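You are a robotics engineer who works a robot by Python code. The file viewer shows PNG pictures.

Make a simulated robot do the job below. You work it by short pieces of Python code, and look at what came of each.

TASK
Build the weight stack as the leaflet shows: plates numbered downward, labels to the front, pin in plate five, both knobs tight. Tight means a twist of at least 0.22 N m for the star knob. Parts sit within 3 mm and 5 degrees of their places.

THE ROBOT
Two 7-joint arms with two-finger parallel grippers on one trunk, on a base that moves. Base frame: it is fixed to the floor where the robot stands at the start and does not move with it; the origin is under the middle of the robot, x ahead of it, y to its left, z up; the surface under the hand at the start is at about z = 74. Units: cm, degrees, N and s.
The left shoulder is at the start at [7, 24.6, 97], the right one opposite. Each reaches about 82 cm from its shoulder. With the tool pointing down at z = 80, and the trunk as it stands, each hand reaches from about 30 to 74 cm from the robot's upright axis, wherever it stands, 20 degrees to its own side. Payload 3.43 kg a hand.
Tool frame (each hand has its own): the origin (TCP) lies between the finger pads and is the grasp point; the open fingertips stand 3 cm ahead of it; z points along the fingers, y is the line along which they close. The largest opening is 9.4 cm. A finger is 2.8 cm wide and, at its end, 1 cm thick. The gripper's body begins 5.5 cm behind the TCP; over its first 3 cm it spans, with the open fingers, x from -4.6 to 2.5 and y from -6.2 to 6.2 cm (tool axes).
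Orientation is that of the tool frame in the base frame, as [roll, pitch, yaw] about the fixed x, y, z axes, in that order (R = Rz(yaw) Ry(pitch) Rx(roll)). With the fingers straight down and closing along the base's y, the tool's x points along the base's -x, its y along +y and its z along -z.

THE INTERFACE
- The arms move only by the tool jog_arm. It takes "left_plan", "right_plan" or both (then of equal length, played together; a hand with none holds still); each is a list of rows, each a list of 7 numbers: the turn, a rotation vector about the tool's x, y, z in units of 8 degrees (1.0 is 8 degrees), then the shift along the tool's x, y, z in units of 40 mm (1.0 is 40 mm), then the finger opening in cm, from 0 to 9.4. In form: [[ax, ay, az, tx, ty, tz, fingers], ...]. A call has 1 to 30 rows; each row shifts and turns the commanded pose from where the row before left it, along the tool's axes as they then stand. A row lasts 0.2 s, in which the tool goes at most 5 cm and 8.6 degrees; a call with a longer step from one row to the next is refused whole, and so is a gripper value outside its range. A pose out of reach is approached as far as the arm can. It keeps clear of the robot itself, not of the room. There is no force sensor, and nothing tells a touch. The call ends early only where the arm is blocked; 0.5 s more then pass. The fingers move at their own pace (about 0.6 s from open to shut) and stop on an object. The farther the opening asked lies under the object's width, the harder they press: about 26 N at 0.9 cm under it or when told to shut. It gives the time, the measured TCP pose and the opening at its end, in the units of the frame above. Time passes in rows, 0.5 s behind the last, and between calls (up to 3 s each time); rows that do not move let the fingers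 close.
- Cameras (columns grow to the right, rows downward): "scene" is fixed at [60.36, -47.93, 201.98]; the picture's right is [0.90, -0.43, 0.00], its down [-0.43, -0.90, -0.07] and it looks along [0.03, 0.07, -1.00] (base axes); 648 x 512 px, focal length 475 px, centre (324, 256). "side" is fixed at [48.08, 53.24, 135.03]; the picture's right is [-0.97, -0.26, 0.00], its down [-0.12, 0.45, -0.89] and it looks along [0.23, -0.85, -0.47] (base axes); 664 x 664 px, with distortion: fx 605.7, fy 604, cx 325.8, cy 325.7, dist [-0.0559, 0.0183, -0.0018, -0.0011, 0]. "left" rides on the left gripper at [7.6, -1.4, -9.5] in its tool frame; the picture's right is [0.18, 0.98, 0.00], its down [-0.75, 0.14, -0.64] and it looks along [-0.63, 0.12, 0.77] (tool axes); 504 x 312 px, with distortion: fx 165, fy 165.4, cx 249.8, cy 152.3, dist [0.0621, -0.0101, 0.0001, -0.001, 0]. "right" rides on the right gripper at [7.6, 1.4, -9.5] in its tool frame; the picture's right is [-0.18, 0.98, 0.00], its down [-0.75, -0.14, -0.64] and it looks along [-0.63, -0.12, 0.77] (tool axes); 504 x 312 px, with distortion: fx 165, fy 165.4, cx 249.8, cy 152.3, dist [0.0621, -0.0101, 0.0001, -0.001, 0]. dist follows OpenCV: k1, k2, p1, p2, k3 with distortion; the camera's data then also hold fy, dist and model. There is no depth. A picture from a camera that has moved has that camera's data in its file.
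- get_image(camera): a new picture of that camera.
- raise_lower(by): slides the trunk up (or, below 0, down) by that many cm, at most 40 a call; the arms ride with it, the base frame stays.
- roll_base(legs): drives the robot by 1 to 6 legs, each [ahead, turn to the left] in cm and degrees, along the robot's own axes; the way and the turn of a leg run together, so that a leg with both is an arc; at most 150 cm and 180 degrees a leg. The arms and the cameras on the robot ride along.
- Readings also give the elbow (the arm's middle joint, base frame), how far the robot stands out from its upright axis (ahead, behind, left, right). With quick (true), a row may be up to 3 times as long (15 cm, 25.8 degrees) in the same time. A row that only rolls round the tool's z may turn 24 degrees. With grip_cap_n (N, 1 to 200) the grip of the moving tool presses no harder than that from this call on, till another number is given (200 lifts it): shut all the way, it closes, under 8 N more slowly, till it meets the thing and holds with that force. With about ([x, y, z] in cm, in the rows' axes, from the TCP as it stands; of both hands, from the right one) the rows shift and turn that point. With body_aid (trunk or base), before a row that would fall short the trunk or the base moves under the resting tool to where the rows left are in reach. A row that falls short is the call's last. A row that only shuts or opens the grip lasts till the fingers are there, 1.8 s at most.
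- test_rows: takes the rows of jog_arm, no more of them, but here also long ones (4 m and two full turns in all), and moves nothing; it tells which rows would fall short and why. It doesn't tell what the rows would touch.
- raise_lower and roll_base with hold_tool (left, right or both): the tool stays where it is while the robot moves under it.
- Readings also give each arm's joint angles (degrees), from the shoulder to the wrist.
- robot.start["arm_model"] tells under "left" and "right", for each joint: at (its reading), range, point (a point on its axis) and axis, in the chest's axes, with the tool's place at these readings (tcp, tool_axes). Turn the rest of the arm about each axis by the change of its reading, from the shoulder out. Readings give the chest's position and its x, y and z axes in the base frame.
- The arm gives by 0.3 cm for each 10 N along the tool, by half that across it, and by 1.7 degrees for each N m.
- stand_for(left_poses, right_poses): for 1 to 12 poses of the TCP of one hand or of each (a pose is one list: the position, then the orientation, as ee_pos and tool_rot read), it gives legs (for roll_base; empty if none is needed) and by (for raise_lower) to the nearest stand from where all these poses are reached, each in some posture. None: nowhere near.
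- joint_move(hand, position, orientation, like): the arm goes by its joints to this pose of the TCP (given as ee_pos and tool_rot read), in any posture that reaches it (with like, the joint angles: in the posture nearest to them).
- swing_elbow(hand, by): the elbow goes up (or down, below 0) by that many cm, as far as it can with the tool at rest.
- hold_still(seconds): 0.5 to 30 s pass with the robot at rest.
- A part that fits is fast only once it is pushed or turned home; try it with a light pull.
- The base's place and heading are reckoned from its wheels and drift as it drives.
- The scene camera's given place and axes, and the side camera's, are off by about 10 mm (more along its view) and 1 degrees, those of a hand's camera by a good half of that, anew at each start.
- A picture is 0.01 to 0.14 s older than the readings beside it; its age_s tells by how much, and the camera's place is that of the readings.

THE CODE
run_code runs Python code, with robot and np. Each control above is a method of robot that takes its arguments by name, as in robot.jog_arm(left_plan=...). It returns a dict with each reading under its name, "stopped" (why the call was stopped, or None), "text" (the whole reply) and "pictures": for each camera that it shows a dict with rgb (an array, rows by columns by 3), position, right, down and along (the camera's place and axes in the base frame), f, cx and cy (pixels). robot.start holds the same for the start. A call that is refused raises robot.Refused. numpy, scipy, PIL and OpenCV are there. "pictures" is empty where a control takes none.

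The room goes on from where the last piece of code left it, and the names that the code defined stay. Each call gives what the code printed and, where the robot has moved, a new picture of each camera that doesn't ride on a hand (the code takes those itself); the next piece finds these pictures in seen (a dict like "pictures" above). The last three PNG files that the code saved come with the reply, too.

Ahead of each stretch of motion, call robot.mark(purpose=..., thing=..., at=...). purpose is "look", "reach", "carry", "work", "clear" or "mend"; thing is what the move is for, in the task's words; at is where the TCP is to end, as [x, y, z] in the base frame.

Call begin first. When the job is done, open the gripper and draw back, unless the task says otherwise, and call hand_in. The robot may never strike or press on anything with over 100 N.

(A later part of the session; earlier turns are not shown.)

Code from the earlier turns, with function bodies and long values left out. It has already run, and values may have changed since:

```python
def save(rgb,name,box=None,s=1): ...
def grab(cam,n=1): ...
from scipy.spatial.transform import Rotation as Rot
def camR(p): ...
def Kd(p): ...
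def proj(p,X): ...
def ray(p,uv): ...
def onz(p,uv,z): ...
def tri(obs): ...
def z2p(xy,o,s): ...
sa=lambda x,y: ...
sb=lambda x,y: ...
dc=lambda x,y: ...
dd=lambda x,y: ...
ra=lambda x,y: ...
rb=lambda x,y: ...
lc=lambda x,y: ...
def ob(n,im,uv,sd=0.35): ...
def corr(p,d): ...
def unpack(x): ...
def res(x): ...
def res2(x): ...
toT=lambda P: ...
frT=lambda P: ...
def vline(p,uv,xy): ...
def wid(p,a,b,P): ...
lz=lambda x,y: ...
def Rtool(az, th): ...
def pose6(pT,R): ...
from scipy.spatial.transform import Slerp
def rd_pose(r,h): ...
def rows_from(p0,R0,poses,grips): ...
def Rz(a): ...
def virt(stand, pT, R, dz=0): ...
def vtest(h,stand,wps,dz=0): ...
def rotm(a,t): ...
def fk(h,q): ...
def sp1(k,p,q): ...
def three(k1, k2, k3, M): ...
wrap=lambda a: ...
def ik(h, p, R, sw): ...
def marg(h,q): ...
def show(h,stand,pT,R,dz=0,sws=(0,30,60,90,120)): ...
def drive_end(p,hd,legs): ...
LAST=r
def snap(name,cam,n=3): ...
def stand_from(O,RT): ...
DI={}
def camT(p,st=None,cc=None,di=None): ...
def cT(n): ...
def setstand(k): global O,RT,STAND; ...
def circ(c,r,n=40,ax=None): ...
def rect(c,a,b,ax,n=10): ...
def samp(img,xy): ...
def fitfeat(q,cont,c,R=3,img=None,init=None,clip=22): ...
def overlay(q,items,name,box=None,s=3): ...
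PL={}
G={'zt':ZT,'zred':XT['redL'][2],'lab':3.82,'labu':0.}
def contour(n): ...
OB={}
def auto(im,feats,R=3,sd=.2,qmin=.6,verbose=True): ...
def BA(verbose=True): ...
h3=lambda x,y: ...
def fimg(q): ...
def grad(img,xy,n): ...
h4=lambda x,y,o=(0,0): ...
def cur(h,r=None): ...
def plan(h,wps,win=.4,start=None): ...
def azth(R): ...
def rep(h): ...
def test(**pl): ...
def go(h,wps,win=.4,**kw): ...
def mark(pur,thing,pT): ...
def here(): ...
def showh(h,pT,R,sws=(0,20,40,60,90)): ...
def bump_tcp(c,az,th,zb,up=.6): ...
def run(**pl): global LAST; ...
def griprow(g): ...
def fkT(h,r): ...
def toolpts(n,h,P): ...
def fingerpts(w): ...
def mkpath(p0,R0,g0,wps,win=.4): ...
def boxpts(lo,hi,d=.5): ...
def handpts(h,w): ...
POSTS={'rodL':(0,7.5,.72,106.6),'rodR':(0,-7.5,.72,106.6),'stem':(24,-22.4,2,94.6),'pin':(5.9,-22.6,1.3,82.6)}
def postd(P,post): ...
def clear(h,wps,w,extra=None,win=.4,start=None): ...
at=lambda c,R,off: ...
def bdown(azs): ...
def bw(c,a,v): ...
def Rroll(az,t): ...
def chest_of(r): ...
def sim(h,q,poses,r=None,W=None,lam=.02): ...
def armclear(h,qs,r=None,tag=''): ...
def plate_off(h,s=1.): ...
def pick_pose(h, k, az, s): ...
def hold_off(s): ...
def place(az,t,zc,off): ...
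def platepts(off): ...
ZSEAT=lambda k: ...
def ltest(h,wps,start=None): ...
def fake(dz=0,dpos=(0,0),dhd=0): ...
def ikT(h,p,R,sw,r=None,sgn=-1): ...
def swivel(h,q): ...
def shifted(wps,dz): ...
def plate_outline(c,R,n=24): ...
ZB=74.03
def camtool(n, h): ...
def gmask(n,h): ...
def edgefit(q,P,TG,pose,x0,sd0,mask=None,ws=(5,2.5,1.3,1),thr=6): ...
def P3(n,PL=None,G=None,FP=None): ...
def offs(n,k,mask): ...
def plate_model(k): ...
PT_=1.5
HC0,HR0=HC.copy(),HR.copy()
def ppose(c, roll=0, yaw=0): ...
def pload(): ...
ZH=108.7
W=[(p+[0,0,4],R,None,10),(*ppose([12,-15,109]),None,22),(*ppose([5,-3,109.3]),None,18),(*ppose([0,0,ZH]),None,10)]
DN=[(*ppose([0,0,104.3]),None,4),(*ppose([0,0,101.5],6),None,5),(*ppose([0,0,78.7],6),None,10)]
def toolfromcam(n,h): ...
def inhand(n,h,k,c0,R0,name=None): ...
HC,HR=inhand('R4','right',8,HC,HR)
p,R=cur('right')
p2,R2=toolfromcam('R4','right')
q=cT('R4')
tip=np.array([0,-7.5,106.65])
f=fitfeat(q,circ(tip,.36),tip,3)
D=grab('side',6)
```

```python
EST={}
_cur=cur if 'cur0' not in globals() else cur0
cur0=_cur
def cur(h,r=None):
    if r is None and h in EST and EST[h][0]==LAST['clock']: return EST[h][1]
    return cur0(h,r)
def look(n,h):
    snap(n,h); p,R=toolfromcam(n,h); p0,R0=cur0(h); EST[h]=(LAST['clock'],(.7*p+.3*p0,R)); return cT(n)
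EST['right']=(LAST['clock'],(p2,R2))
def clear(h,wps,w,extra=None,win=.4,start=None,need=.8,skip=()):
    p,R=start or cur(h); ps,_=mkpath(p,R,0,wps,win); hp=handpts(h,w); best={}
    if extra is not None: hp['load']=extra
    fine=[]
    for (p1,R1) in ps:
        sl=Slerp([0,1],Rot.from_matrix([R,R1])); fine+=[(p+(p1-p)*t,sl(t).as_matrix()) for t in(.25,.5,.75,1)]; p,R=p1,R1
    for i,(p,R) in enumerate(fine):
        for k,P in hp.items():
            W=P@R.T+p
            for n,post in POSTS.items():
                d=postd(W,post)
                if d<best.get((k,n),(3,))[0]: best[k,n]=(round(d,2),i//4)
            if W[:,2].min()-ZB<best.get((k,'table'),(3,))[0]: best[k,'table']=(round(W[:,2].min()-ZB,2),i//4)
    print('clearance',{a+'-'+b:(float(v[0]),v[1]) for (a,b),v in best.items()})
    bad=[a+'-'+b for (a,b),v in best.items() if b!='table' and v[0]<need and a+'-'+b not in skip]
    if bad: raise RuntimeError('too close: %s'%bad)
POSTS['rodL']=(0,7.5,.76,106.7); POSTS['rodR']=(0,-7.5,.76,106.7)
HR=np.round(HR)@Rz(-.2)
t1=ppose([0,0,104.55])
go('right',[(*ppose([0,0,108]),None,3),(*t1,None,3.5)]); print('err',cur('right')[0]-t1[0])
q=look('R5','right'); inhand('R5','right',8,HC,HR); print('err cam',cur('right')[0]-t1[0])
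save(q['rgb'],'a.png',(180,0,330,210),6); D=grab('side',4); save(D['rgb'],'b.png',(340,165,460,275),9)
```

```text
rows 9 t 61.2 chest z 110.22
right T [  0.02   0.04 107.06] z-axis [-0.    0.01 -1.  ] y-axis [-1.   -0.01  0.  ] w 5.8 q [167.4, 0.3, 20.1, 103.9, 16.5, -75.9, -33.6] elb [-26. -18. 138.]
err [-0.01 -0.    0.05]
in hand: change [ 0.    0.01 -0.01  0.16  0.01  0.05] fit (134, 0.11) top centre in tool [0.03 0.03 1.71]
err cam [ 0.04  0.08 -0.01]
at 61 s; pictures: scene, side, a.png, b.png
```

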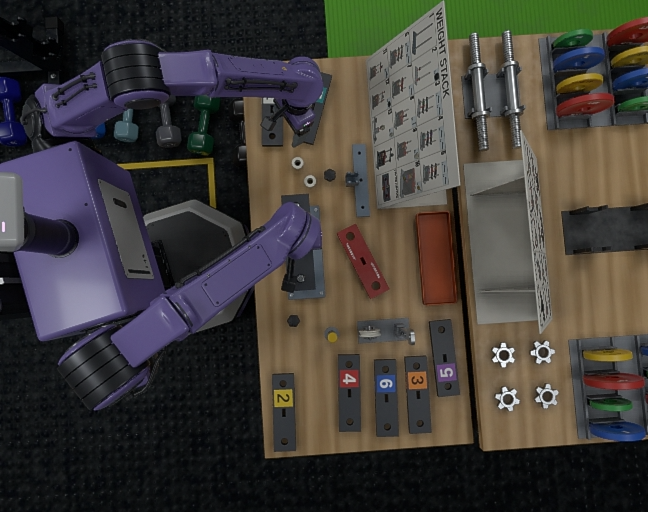

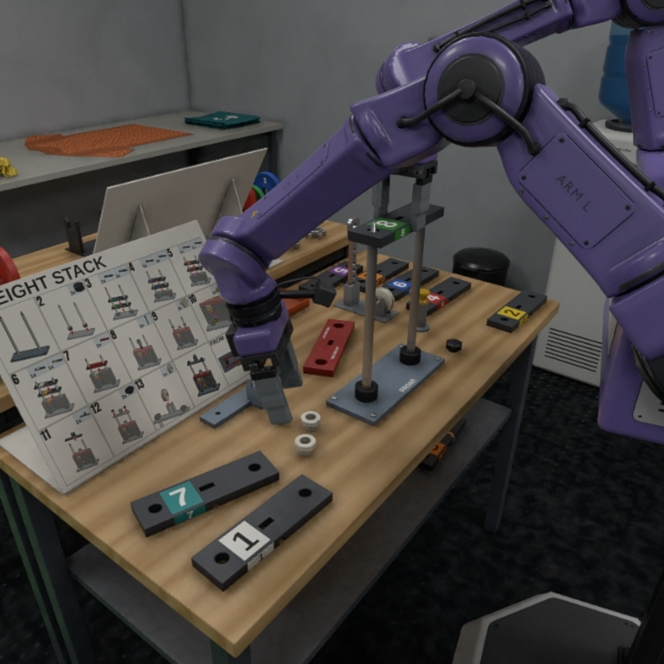

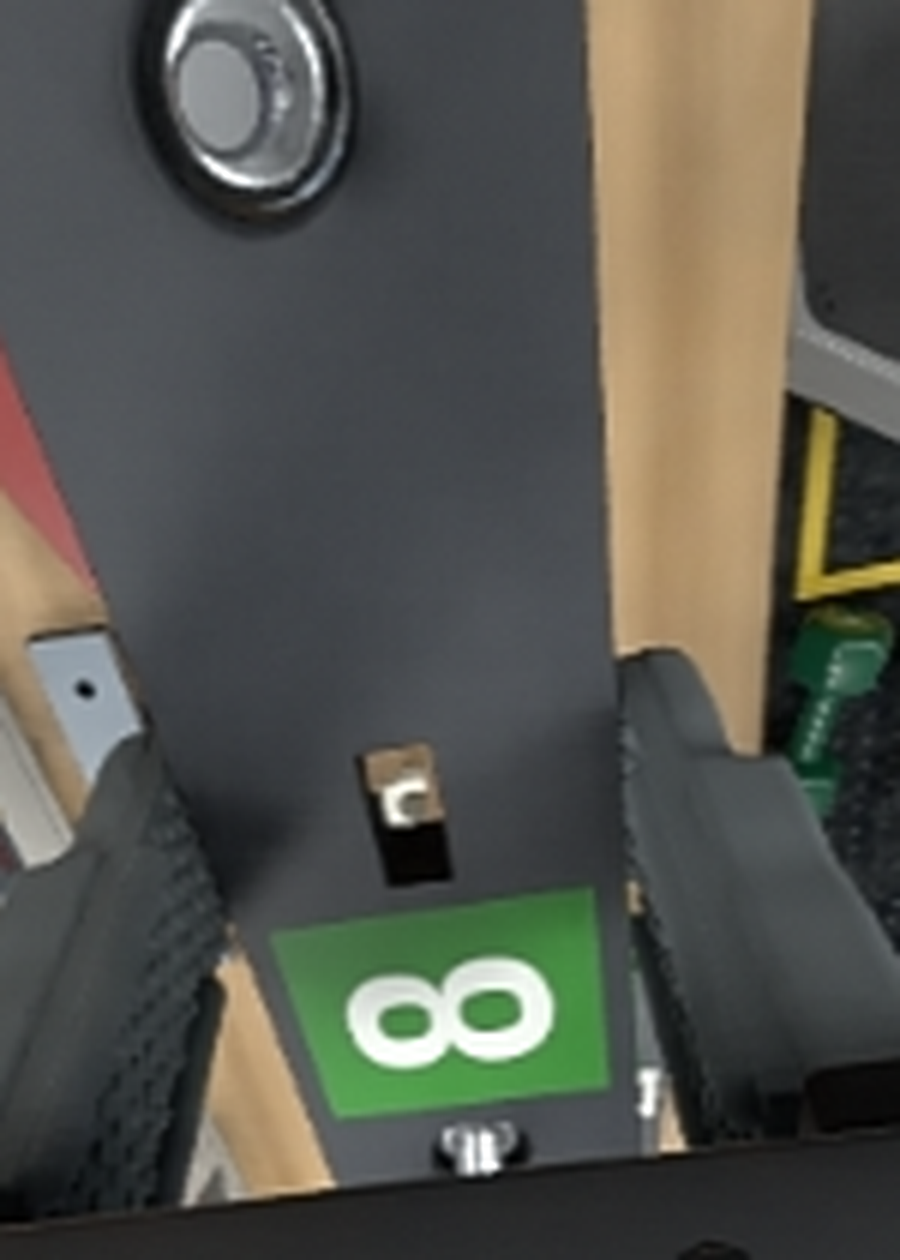

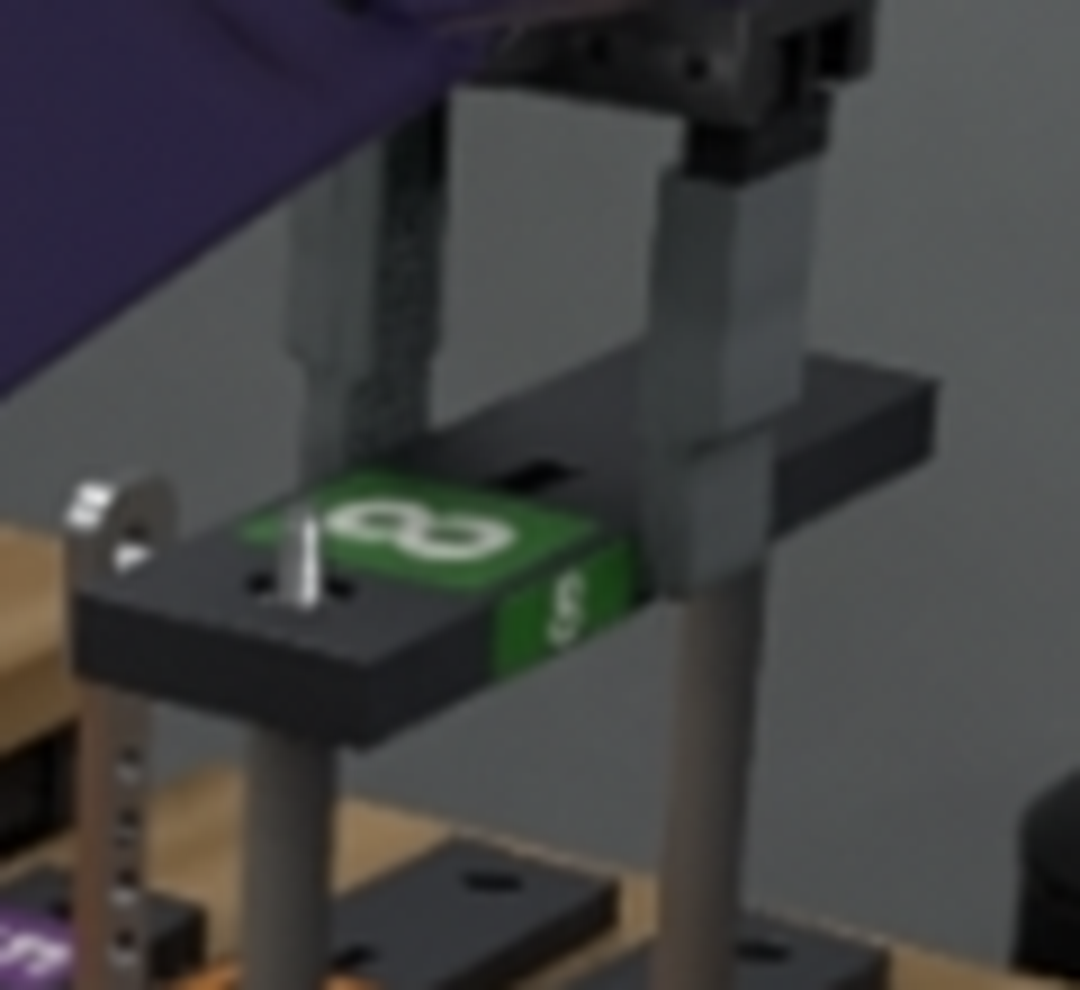

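```python
def rodedges(n,xy,zs):
    q=cT(n); img=fimg(q); w=np.array(xy)-q['position'][:2]; t=np.array([-w[1],w[0],0])/np.linalg.norm(w); out=[]
    for z in zs:
        o=[]
        for sg in(-1,1):
            s=sg*np.linspace(.55,1.0,46); uv=proj(q,np.r_[xy,z]+np.outer(s,t)); d=uv[-1]-uv[0]; g=grad(img,uv,d/np.linalg.norm(d)); o.append(s[g.argmax()])
        out.append((z,round(o[1]-o[0],2),round((o[1]+o[0])/2,2)))
    print(n,np.array(out).tolist())
rodedges('L11',(0,7.5),(80,81,82,83,84)); rodedges('L7',(0,-7.5),(80,81,82,83,84)); rodedges('L1',(0,7.5),(90,95,100)); rodedges('L8',(0,7.5),(77,78,79))
for t in(4,5,6):
    W=[(*ppose([0,0,101.5],t),None,5),(*ppose([0,0,78.7],t),None,10)]; print(t,end=' '); clear('right',W,5.8,need=0)
ps,_=mkpath(*cur('right'),0,W); armclear('right',sim('right',LAST['right_joint angles'],ps))
```

```text
L11 [[80.0, 1.62, 0.02], [81.0, 1.59, 0.03], [82.0, 1.58, 0.01], [83.0, 1.57, 0.02], [84.0, 1.8, -0.1]]
L7 [[80.0, 1.65, -0.05], [81.0, 1.6, -0.06], [82.0, 1.57, -0.06], [83.0, 1.6, -0.06], [84.0, 1.61, -0.06]]
L1 [[90.0, 1.57, -0.02], [95.0, 1.76, 0.11], [100.0, 1.7, -0.03]]
L8 [[77.0, 1.62, -0.03], [78.0, 1.58, -0.02], [79.0, 1.57, -0.05]]
4 clearance {'body-rodL': (2.1, 16), 'camera-rodR': (0.34, 7)}
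5 clearance {'body-rodL': (2.1, 16), 'camera-rodR': (0.55, 16)}
6 clearance {'body-rodL': (2.1, 16), 'camera-rodR': (0.76, 16)}
 arm {'wrist-rodL': (2.03, 16), 'forearm-rodL': (2.53, 16), 'wrist-rodR': (2.09, 14), 'forearm-rodR': (2.3, 15)} min joint margin [  1.   9. 127.  28. 148.  89. 127.] end q [139. -14.  14. 113.  -1. -22. -45.] elb [-16.  -9. 129.]
at 61 s; pictures: none, as the robot has not moved
```

```python
POSTS['rodL']=(0,7.5,.8,106.7); POSTS['rodR']=(0,-7.5,.8,106.7)
t2=ppose([0,0,94.3],5)
go('right',[(*ppose([0,0,101.5],3),None,6),(*ppose([0,0,98],5),None,6),(*t2,None,5)])
q=look('R6','right'); print('err',cur('right')[0]-t2[0],Rot.from_matrix(cur('right')[1]@t2[1].T).as_rotvec(degrees=True)); inhand('R6','right',8,HC,HR)
print('tip in camera frame',(np.array([0,-7.5,106.65])-q['position'])@camR(q))
S=grab('scene',6); save(S['rgb'],'a.png',(255,185,345,305),9); D=grab('side',4); save(D['rgb'],'b.png',(340,130,480,300),7); save(q['rgb'],'c.png',None,2)
```

```text
rows 12 t 64.0 chest z 110.21
right T [-0.16 -0.01 96.87] z-axis [ 0.09 -0.   -1.  ] y-axis [-1.   -0.   -0.09] w 5.8 q [161.3, -4.7, 19.1, 114.1, 6.2, -49.7, -38.9] elb [-24. -15. 137.]
err [ 0.07 -0.    0.07] [ 0.08 -0.01 -0.13]
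in hand: change [-0.    0.08 -0.07  0.21 -0.   -0.12] fit (120, 0.12) top centre in tool [-0.04  0.04  1.78]
tip in camera frame [-2.39  0.56 -0.03]
at 64 s; pictures: scene, side, a.png, b.png, c.png
```

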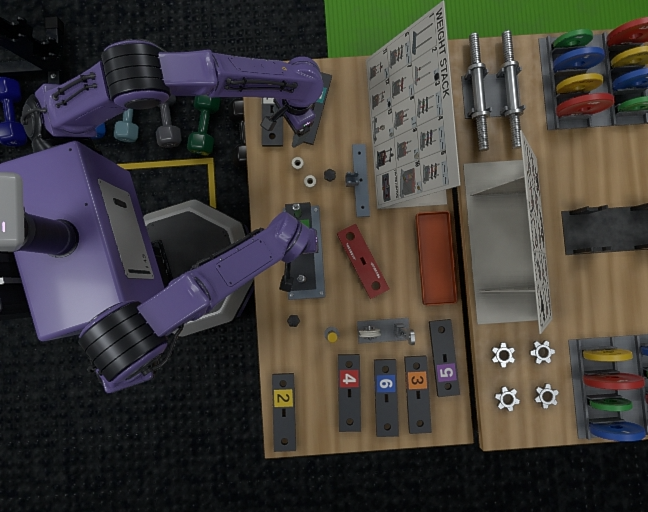

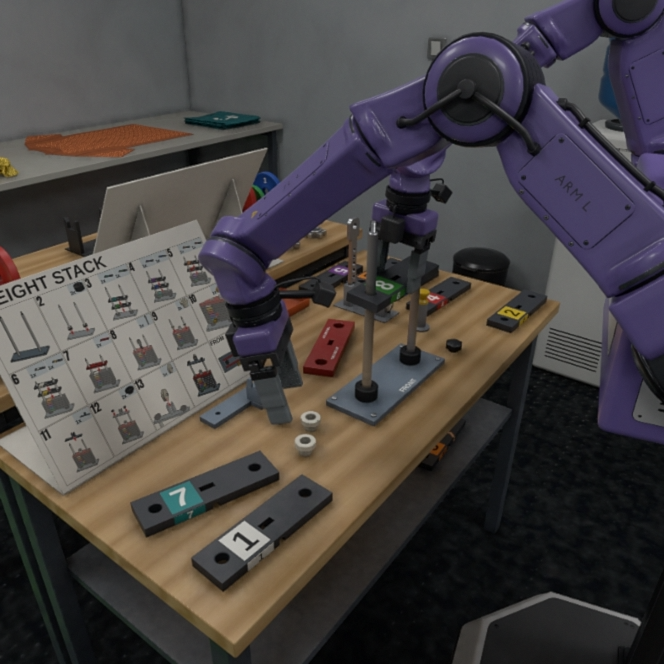

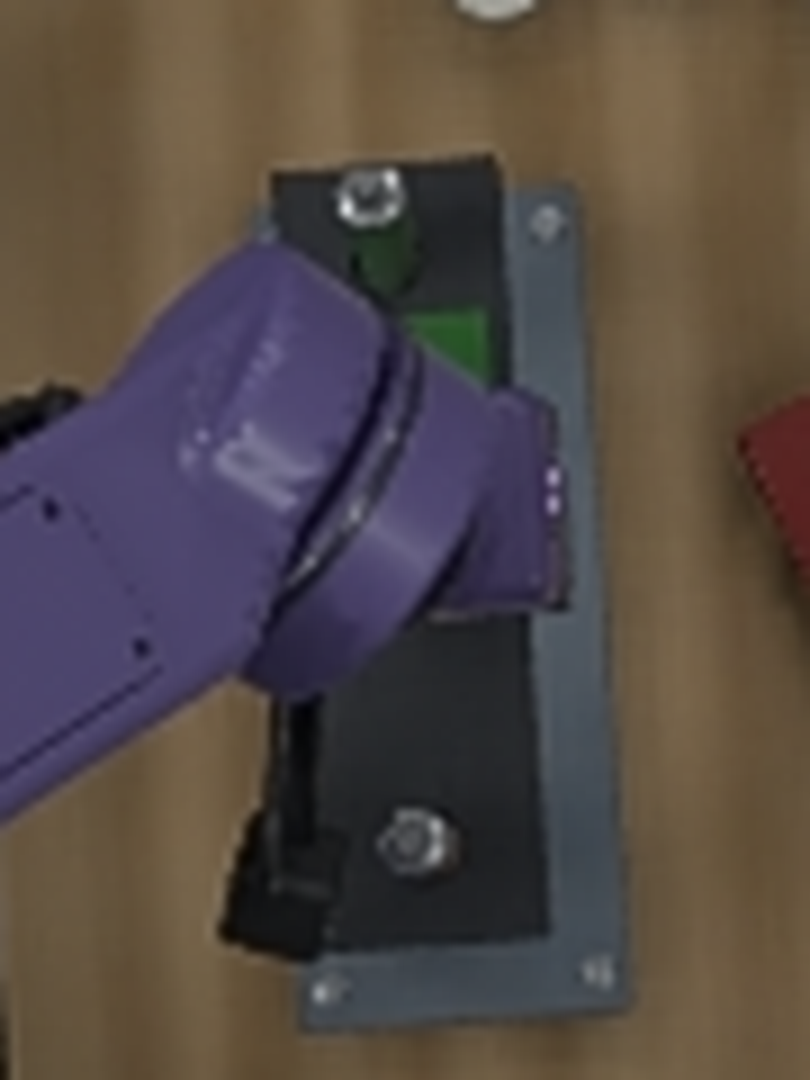

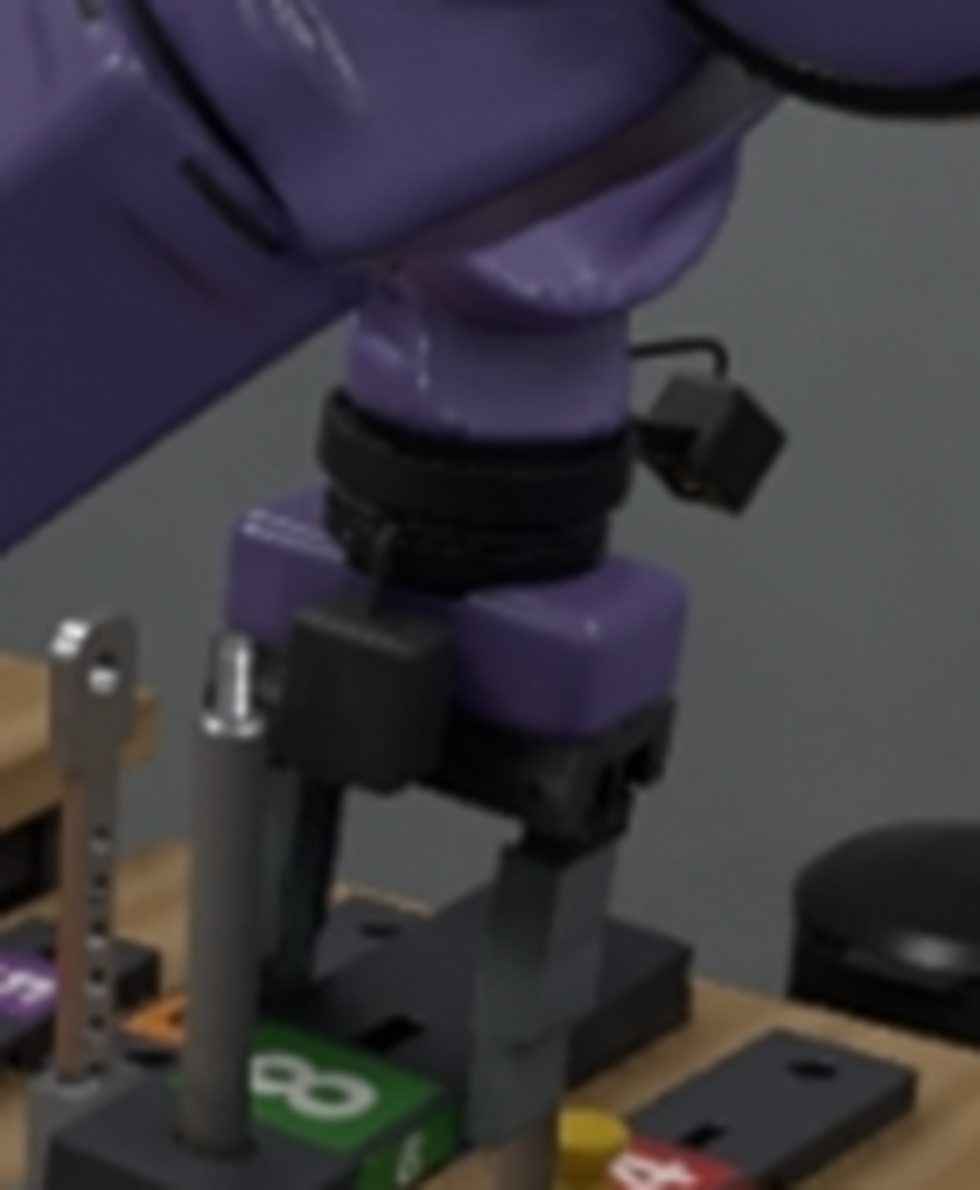

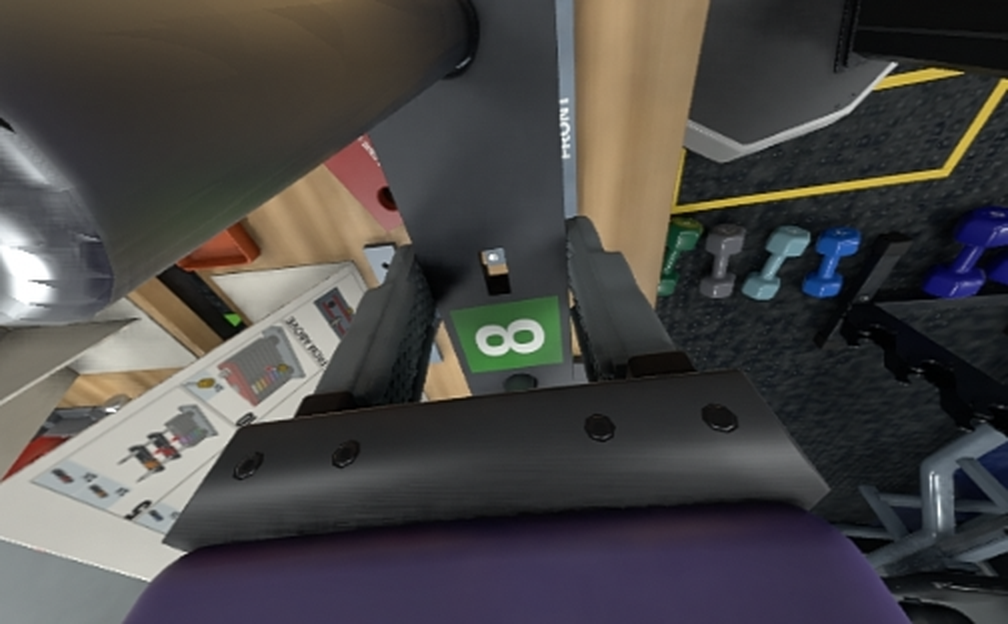

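```python
for z,v in((92.2,4),(86,6)):
    t=ppose([0,0,z],5); go('right',[(*t,None,v)]); e=cur('right')[0]-t[0]; print('err',e); assert abs(e).max()<.3
S=grab('scene',6); save(S['rgb'],'a.png',(255,185,345,305),9); D=grab('side',4); save(D['rgb'],'b.png',(340,170,480,400),5)
```

```text
rows 5 t 65.2 chest z 110.21
right T [-0.17 -0.09 94.69] z-axis [ 0.09  0.   -1.  ] y-axis [-1.   -0.   -0.09] w 5.8 q [158.9, -5.7, 18.7, 114.9, 4.8, -45.6, -39.7] elb [-22. -14. 136.]
err [ 0.01 -0.13  0.04]
rows 8 t 67.2 chest z 110.21
right T [-0.19  0.13 88.34] z-axis [ 0.09 -0.01 -1.  ] y-axis [-1.    0.   -0.09] w 5.8 q [150.2, -9.3, 17.2, 114.8, 1.2, -34.8, -41.3] elb [-20. -12. 134.]
err [-0.01  0.09 -0.11]
at 67 s; pictures: scene, side, a.png, b.png
```

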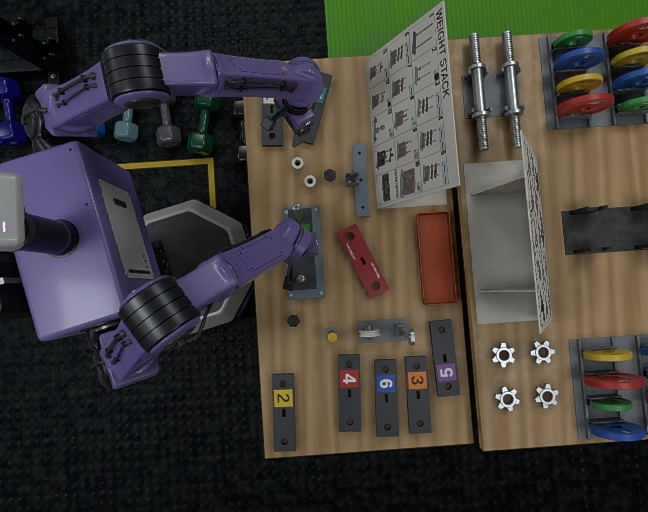

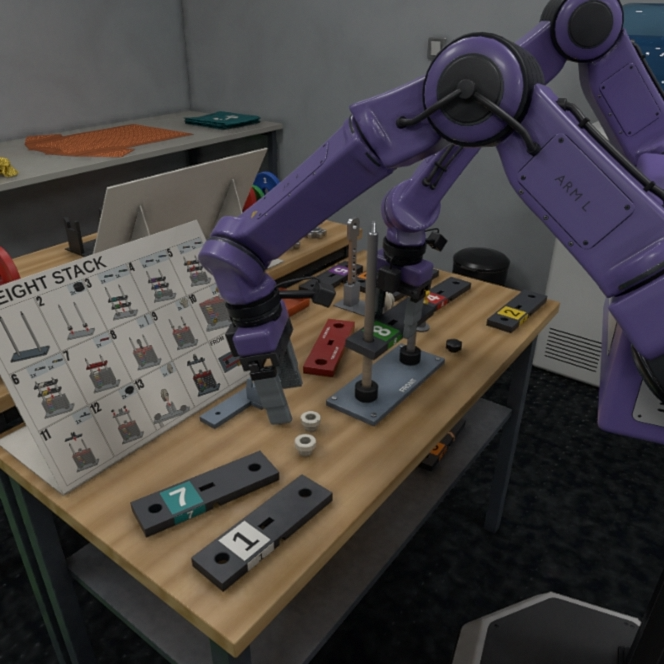

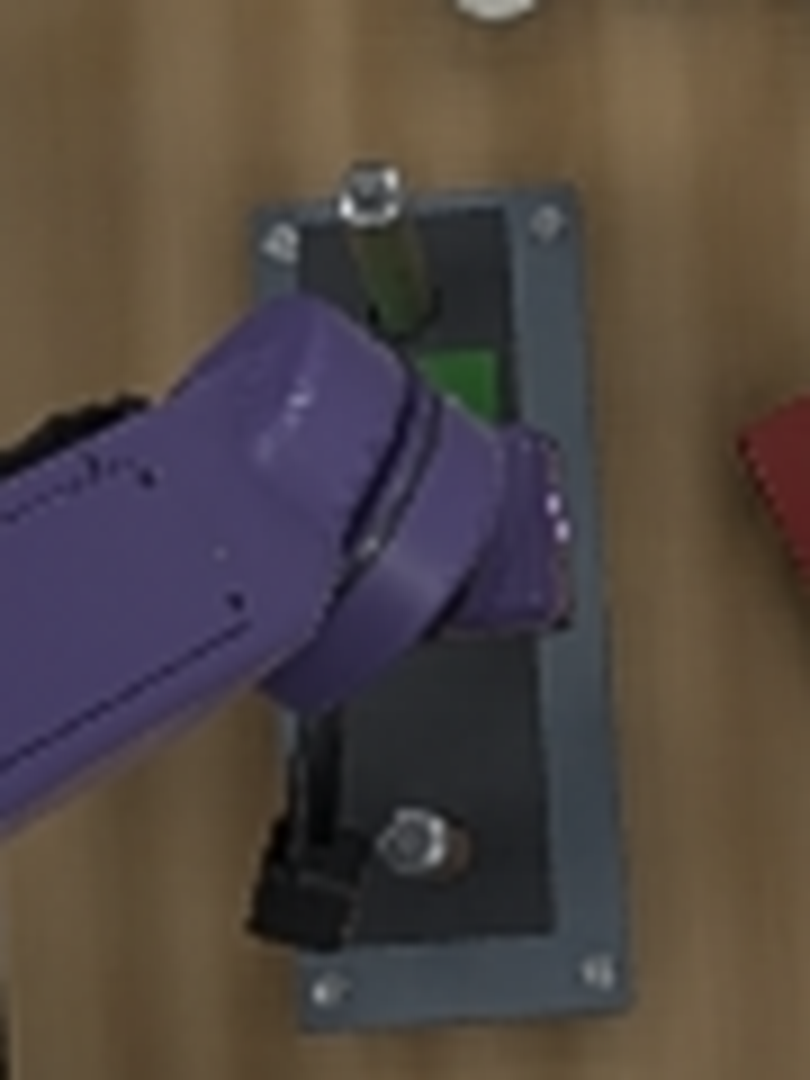

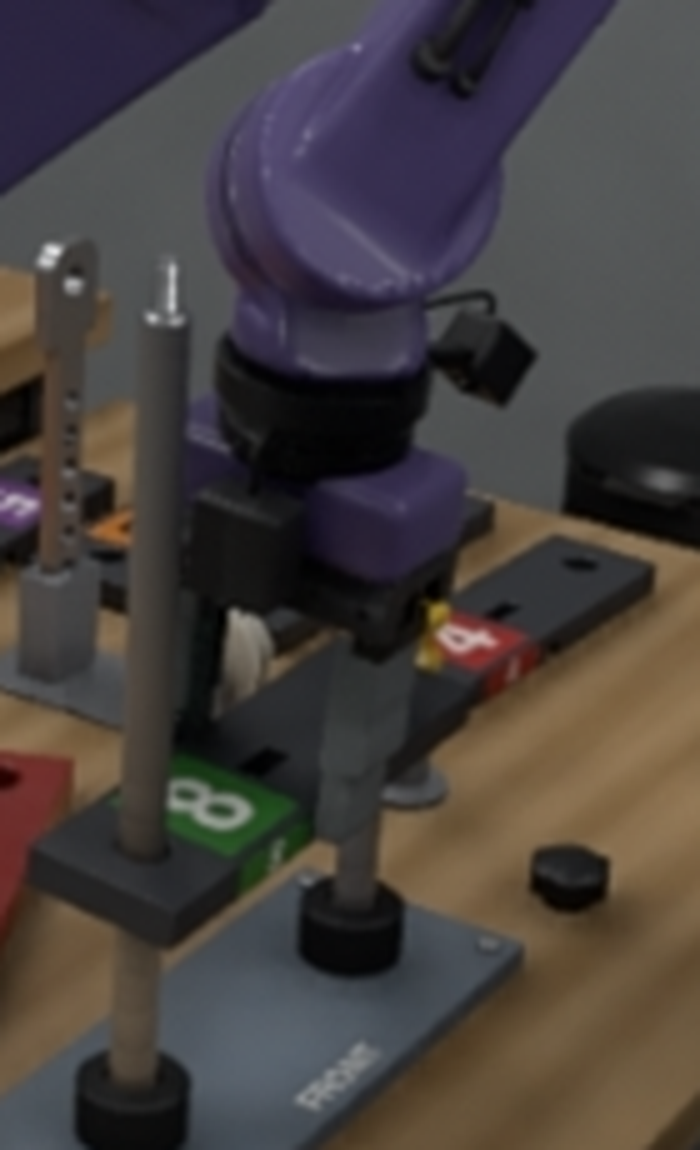

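```python
t=ppose([0,0,78.55],5); go('right',[(*ppose([0,0,79.6],5),None,8),(*t,None,3)]); e=cur('right')[0]-t[0]; print('err',e); assert abs(e).max()<.45
mark('clear','plate 8',t[0]+[0,-10,30]); run(right=griprow(7.0))
q=look('R7','right')
def onstack(n,h,k,z0,name='a.png'):
    q=cT(n); P,TG=plate_model(k)
    x,c,R,e,st=edgefit(q,P,TG,lambda x:(np.array([0,0,z0])+x[:3],Rot.from_rotvec(np.radians(x[3:])).as_matrix()),np.zeros(6),np.array([.3,.3,.4,.05,.05,1]),gmask(n,h),ws=(3,2,1.2,1))
    print('plate',k,'top centre',c,'turn',x[3:],st)
    if name: overlay(q,[e],name)
    return c
onstack('R7','right',8,79.15)
D=grab('side',4); save(D['rgb'],'b.png',(320,300,460,430),8)
```

```text
rows 8 t 68.9 chest z 110.21
right T [-0.17  0.03 81.32] z-axis [ 0.09  0.   -1.  ] y-axis [-1.   -0.   -0.09] w 5.8 q [138.6, -12.7, 14.4, 112.1, -2.4, -24.1, -43.2] elb [-16.  -9. 129.]
err [ 0.01 -0.01  0.32]
rows 1 t 70.3 chest z 110.18
right T [-0.28 -0.02 81.08] z-axis [ 0.09 -0.   -1.  ] y-axis [-1.   -0.01 -0.09] w 6.99 q [138.1, -12.7, 14.4, 112.0, -2.7, -23.9, -43.6] elb [-16.  -9. 129.]
plate 8 top centre [ 0.03  0.13 79.21] turn [ 0.01 -0.01 -0.29] (142, 0.13)
at 70 s; pictures: scene, side, a.png, b.png
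```

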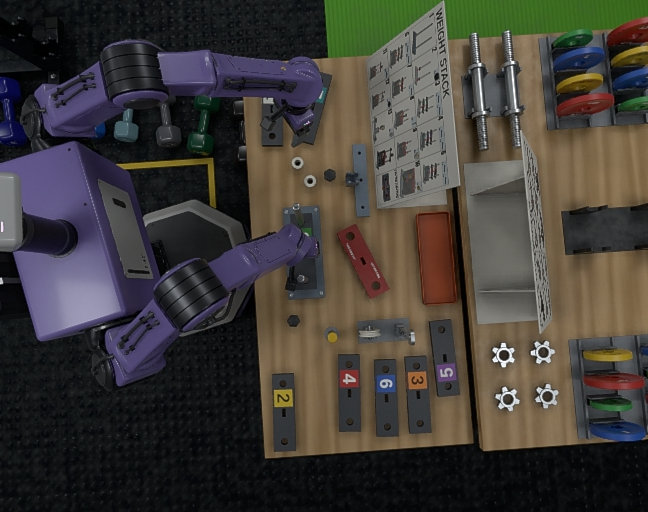

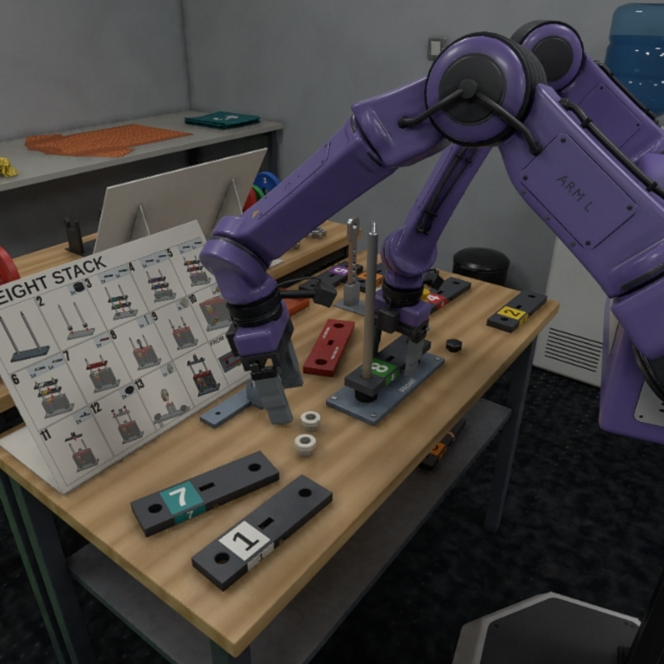

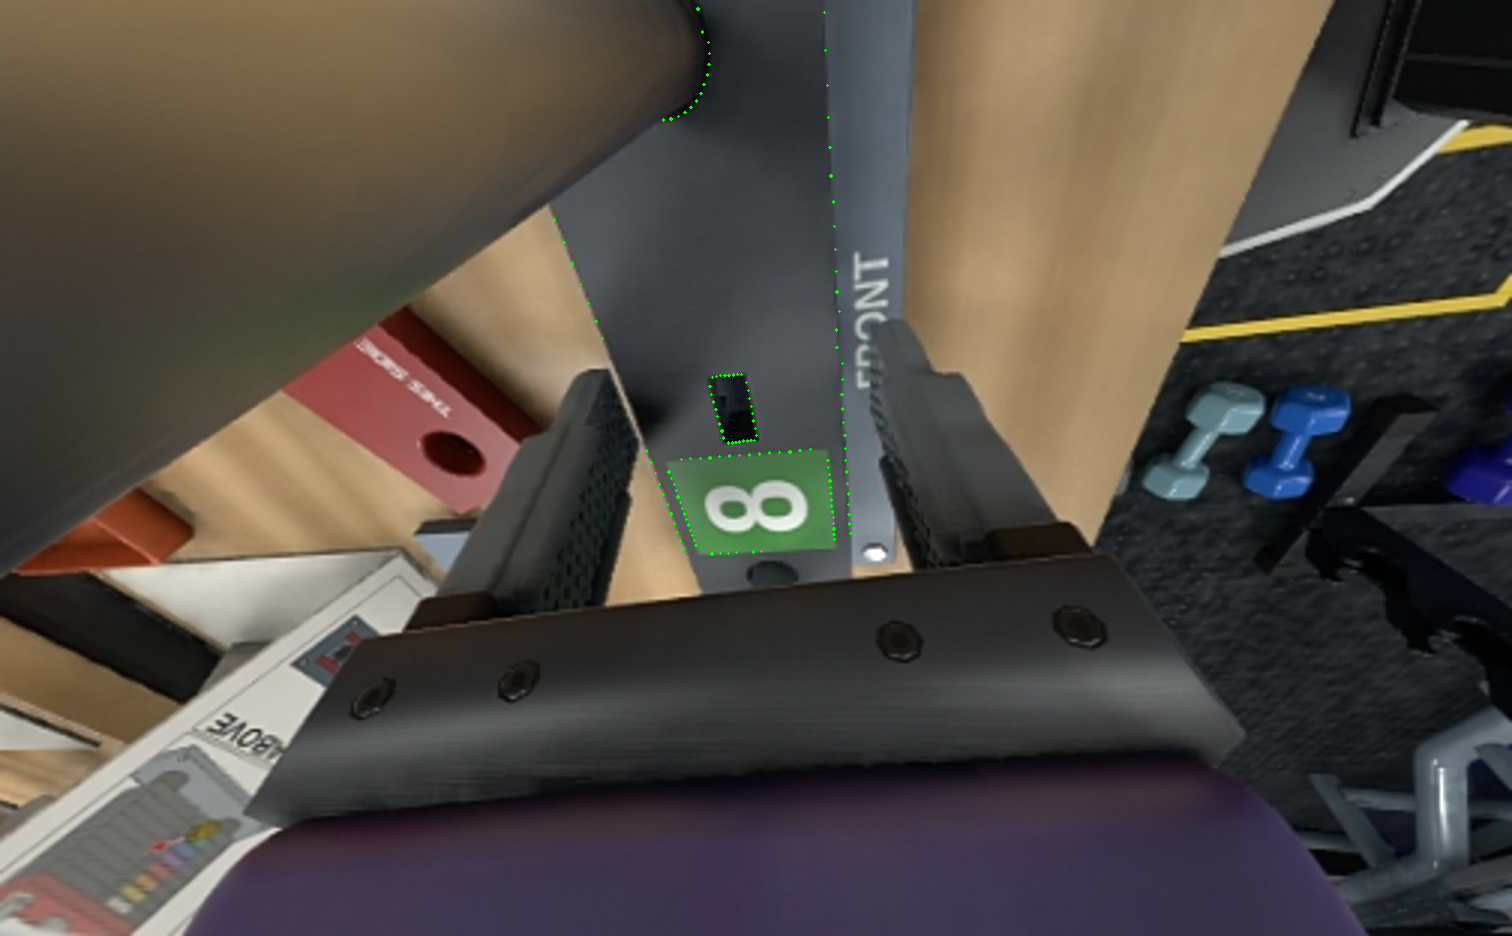

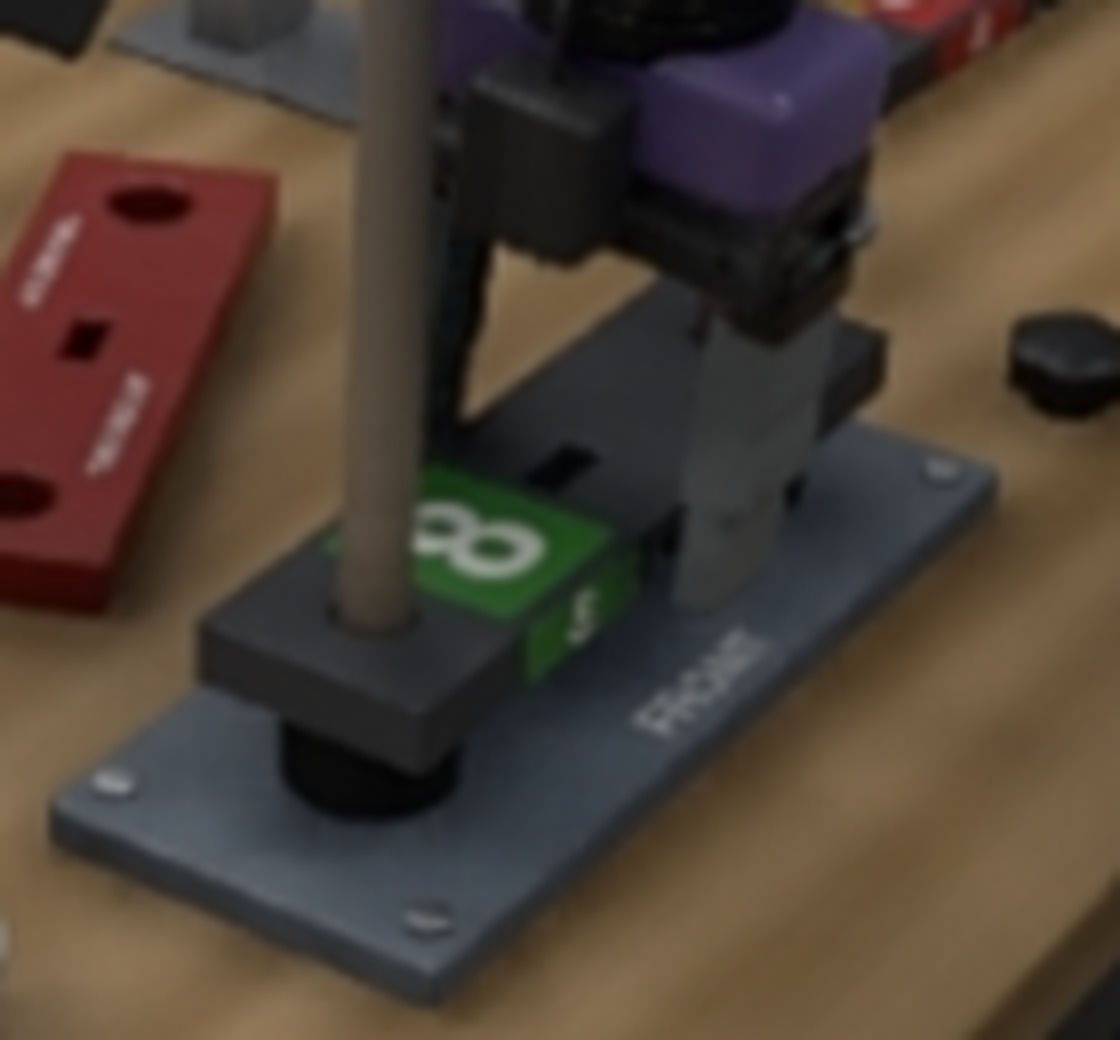

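```python
PT_=1.6; ZB=74.0; SOFF=.7
p,R=cur('right'); pp6,Rp6=pick_pose('right',6,-90,SOFF)
W=[(p+[0,0,3],R,None,12),(np.array([-1.2,.5,90]),R,None,22),(np.array([-1.2,.5,104]),R,None,24),(np.array([3,-2,111.5]),Rtool(-90,0),None,24),(np.array([11,-22,106]),Rp6,None,24),(pp6+[0,0,9],Rp6,None,24),(pp6+[0,0,3],Rp6,None,14)]
clear('right',W,7,need=.45); ps,_=mkpath(p,R,0,W); armclear('right',sim('right',LAST['right_joint angles'],ps))
mark('clear','plate 8',W[-1][0]); go('right',W)
def onbench(n,h,k,name='a.png'):
    q=cT(n); P,TG=plate_model(k); c0=np.r_[PL[k][:2],G['zt']]; R0=Rz(PL[k][2])
    x,c,R,e,st=edgefit(q,P,TG,lambda x:(c0+x[:3],Rot.from_rotvec(np.radians(x[3:])).as_matrix()@R0),np.zeros(6),np.array([.5,.5,.2,.02,.02,2]),gmask(n,h),ws=(4,2,1.2,1))
    print('plate',k,'off by',x[[0,1,2,5]],st)
    if name: overlay(q,[e],name)
    return x,st
look('R8','right'); onbench('R8','right',6)
```

```text
clearance {'body-rodL': (1.6, 4), 'camera-rodR': (0.61, 0), 'fingers-rodR': (0.16, 9)}
Traceback (most recent call last):
  File "code48", line 5, in <module>
    clear('right',W,7,need=.45); ps,_=mkpath(p,R,0,W); armclear('right',sim('right',LAST['right_joint angles'],ps))
    ~~~~~^^^^^^^^^^^^^^^^^^^^^^
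  File "code43", line 26, in clear
    if bad: raise RuntimeError('too close: %s'%bad)
            ^^^^^^^^^^^^^^^^^^^^^^^^^^^^^^^^^^^^^^^
RuntimeError: too close: ['fingers-rodR']
at 70 s; pictures: none, as the robot has not moved
```

```python
def onbench(n,h,k,name='a.png'):
    q=cT(n); P,TG=plate_model(k); c0=np.r_[PL[k][:2],G['zt']]; R0=Rz(PL[k][2])
    x,c,R,e,st=edgefit(q,P,TG,lambda x:(c0+x[:3],Rot.from_rotvec(np.radians(x[3:])).as_matrix()@R0),np.zeros(6),np.array([.5,.5,.2,.02,.02,2]),gmask(n,h),ws=(4,2,1.2,1))
    print('plate',k,'off by',x[[0,1,2,5]],st)
    if name: overlay(q,[e],name)
    return x,st
def rise_right(p,R): return [(p+[0,0,3],R,None,12),(np.array([-1.2,p[1]+.3,max(90,p[2]+6)]),R,None,22),(np.array([-1.2,p[1]+.3,104]),R,None,24),(np.array([2,0,112.5]),Rtool(-90,0),None,24),(np.array([10,-14,111]),Rtool(-90,0),None,24)]
W=rise_right(p,R)+[(pp6+[-1,2,10],Rp6,None,24),(pp6+[0,0,3],Rp6,None,14)]
clear('right',W,7,need=.45); ps,_=mkpath(p,R,0,W); armclear('right',sim('right',LAST['right_joint angles'],ps))
mark('clear','plate 8',W[-1][0]); go('right',W)
look('R8','right'); onbench('R8','right',6)
```

```text
clearance {'body-rodL': (1.74, 4), 'camera-rodR': (0.61, 0), 'fingers-rodR': (2.13, 10)}
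 arm {'wrist-rodL': (1.93, 1), 'forearm-rodL': (2.43, 1), 'wrist-rodR': (1.98, 0), 'forearm-rodR': (2.06, 0)} min joint margin [  1.  11. 126.  28. 147.  76.  94.] end q [114.  41.   5.  57.  -7. -64. -78.] elb [ -9. -34. 116.]
rows 23 t 75.6 chest z 110.2
right T [ 19.36 -39.55  80.32] z-axis [-0.  0. -1.] y-axis [-1.    0.04  0.  ] w 6.99 q [113.2, 40.0, 4.0, 55.8, -5.1, -64.7, -79.1] elb [ -9. -34. 116.]
plate 6 off by [0.06 0.05 0.12 0.46] (215, 0.1)
at 76 s; pictures: scene, side, a.png
```

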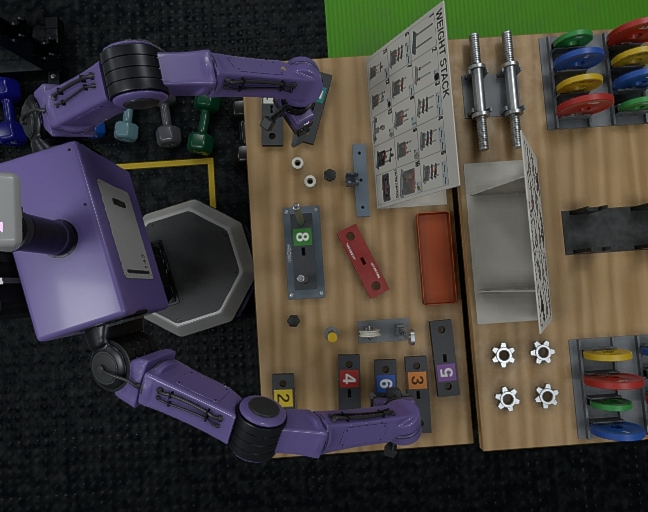

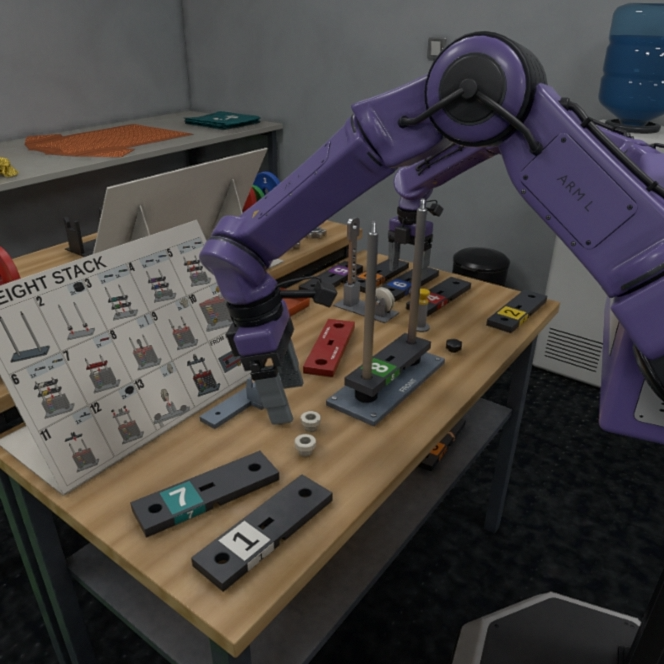

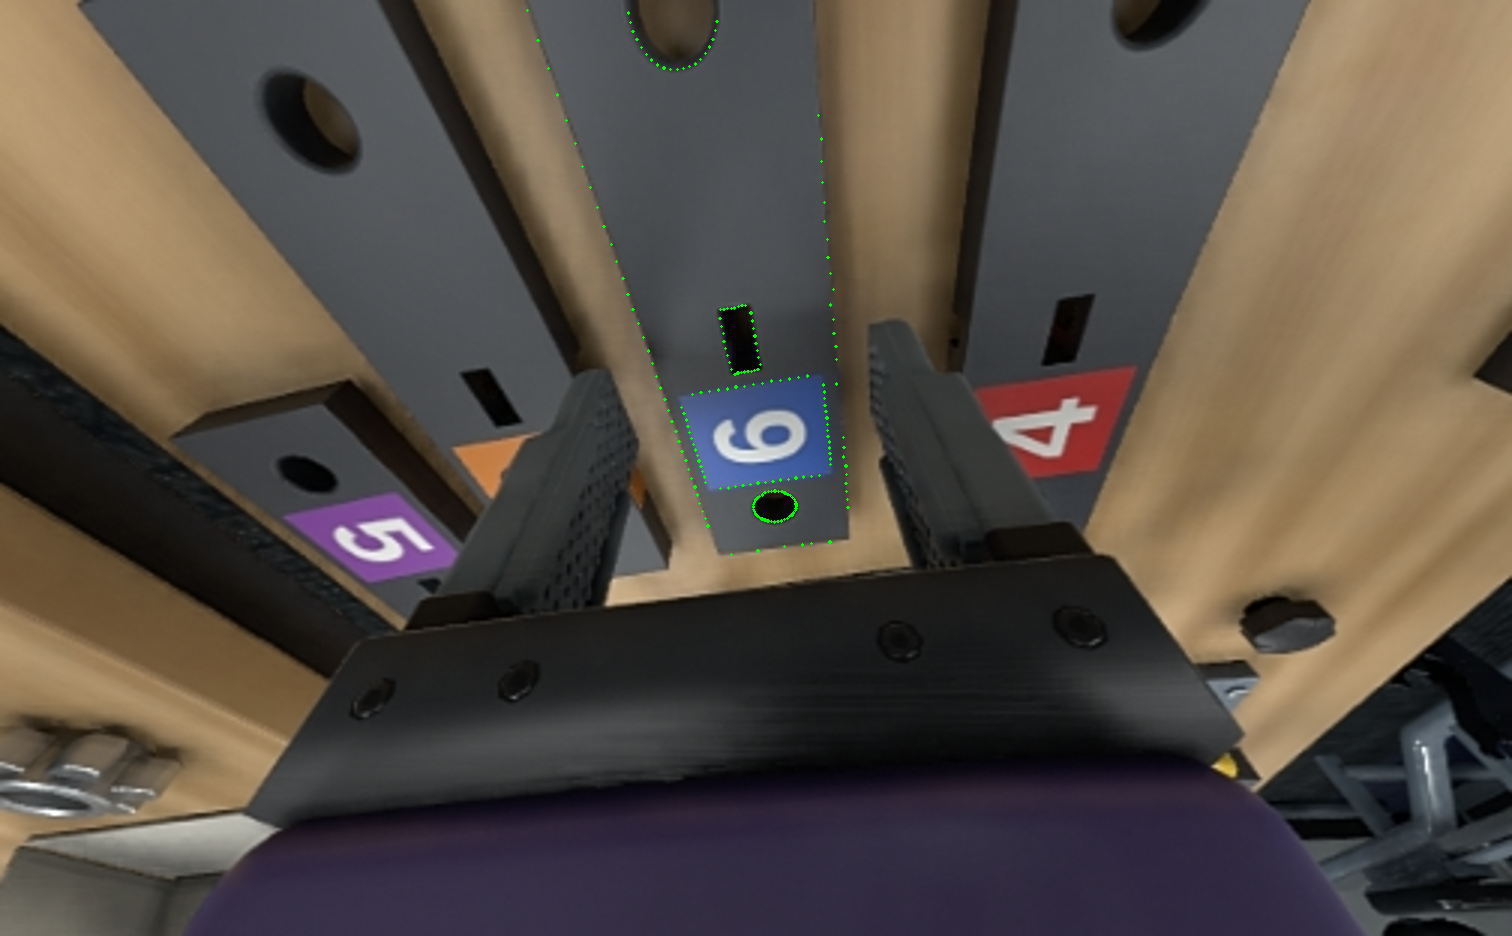

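```python
NI=[20]
def lk(h):
    NI[0]+=1; n=h[0].upper()+str(NI[0]); look(n,h); return n
def grip_plate(h,k,az,op=7.0,s=None):
    global HC,HR
    s=SOFF if s is None else s
    n=lk(h); x,st=onbench(n,h,k,'a.png'); assert st[0]>120 and st[1]<.25 and abs(x[:2]).max()<.6
    PL[k]=PL[k]+[x[0],x[1],x[5]]; pp,Rp=pick_pose(h,k,az,s); mark('reach',f'plate {k}' if k!='red' else 'top plate',pp)
    run(**{h:plan(h,[(pp+[0,0,2.3],Rp,op,5),(pp,Rp,None,5)])}); e=cur(h)[0]-pp; print('err',e); assert np.linalg.norm(e)<.4
    run(**{h:griprow(0)}); assert 5.55<LAST[h+'_width']<5.95
    n=lk(h); p,R=cur(h); HC,HR=inhand(n,h,k,R.T@(np.r_[PL[k][:2],G['zt']]-p),R.T@Rz(PL[k][2]),'b.png'); print('yaw in hand',Rot.from_matrix(np.round(HR).T@HR).as_rotvec(degrees=True)); HR=np.round(HR)
pp,Rp=pick_pose('left',7,90,SOFF); mark('reach','plate 7',pp)
W=[(pp+[0,0,7],Rp,7.4,20,42),(pp+[0,0,3],Rp,None,14)]; clear('left',W,7.4); go('left',W)
grip_plate('left',7,90,7.4)
```

```text
clearance {}
rows 21 t 80.2 chest z 110.21
left T [ 4.79 38.94 80.13] z-axis [-0.01  0.   -1.  ] y-axis [ 0.94 -0.34 -0.01] w 7.33 q [115.3, 14.2, 18.2, 73.5, -16.3, -56.1, -91.1] elb [-22.  39. 120.]
plate 7 off by [ 0.05 -0.13 -0.04  0.1 ] (223, 0.1)
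rows 5 t 81.6 chest z 110.2
left T [ 4.88 39.17 77.37] z-axis [ 0. -0. -1.] y-axis [ 0.94 -0.33  0.  ] w 7.33 q [111.4, 13.7, 18.1, 71.3, -17.3, -53.0, -91.7] elb [-21.  39. 118.]
err [0.03 0.19 0.04]
rows 1 t 82.6 chest z 110.2
left T [ 4.85 39.18 77.37] z-axis [ 0. -0. -1.] y-axis [ 0.94 -0.33  0.  ] w 5.78 q [111.4, 13.6, 18.1, 71.3, -17.2, -53.0, -91.8] elb [-21.  39. 118.]
in hand: change [-0.01  0.06  0.02  0.13  0.   -0.01] fit (149, 0.1) top centre in tool [0.67 0.05 1.78]
yaw in hand [ 0.13  0.   -0.01]
at 83 s; pictures: scene, side, a.png, b.png
```

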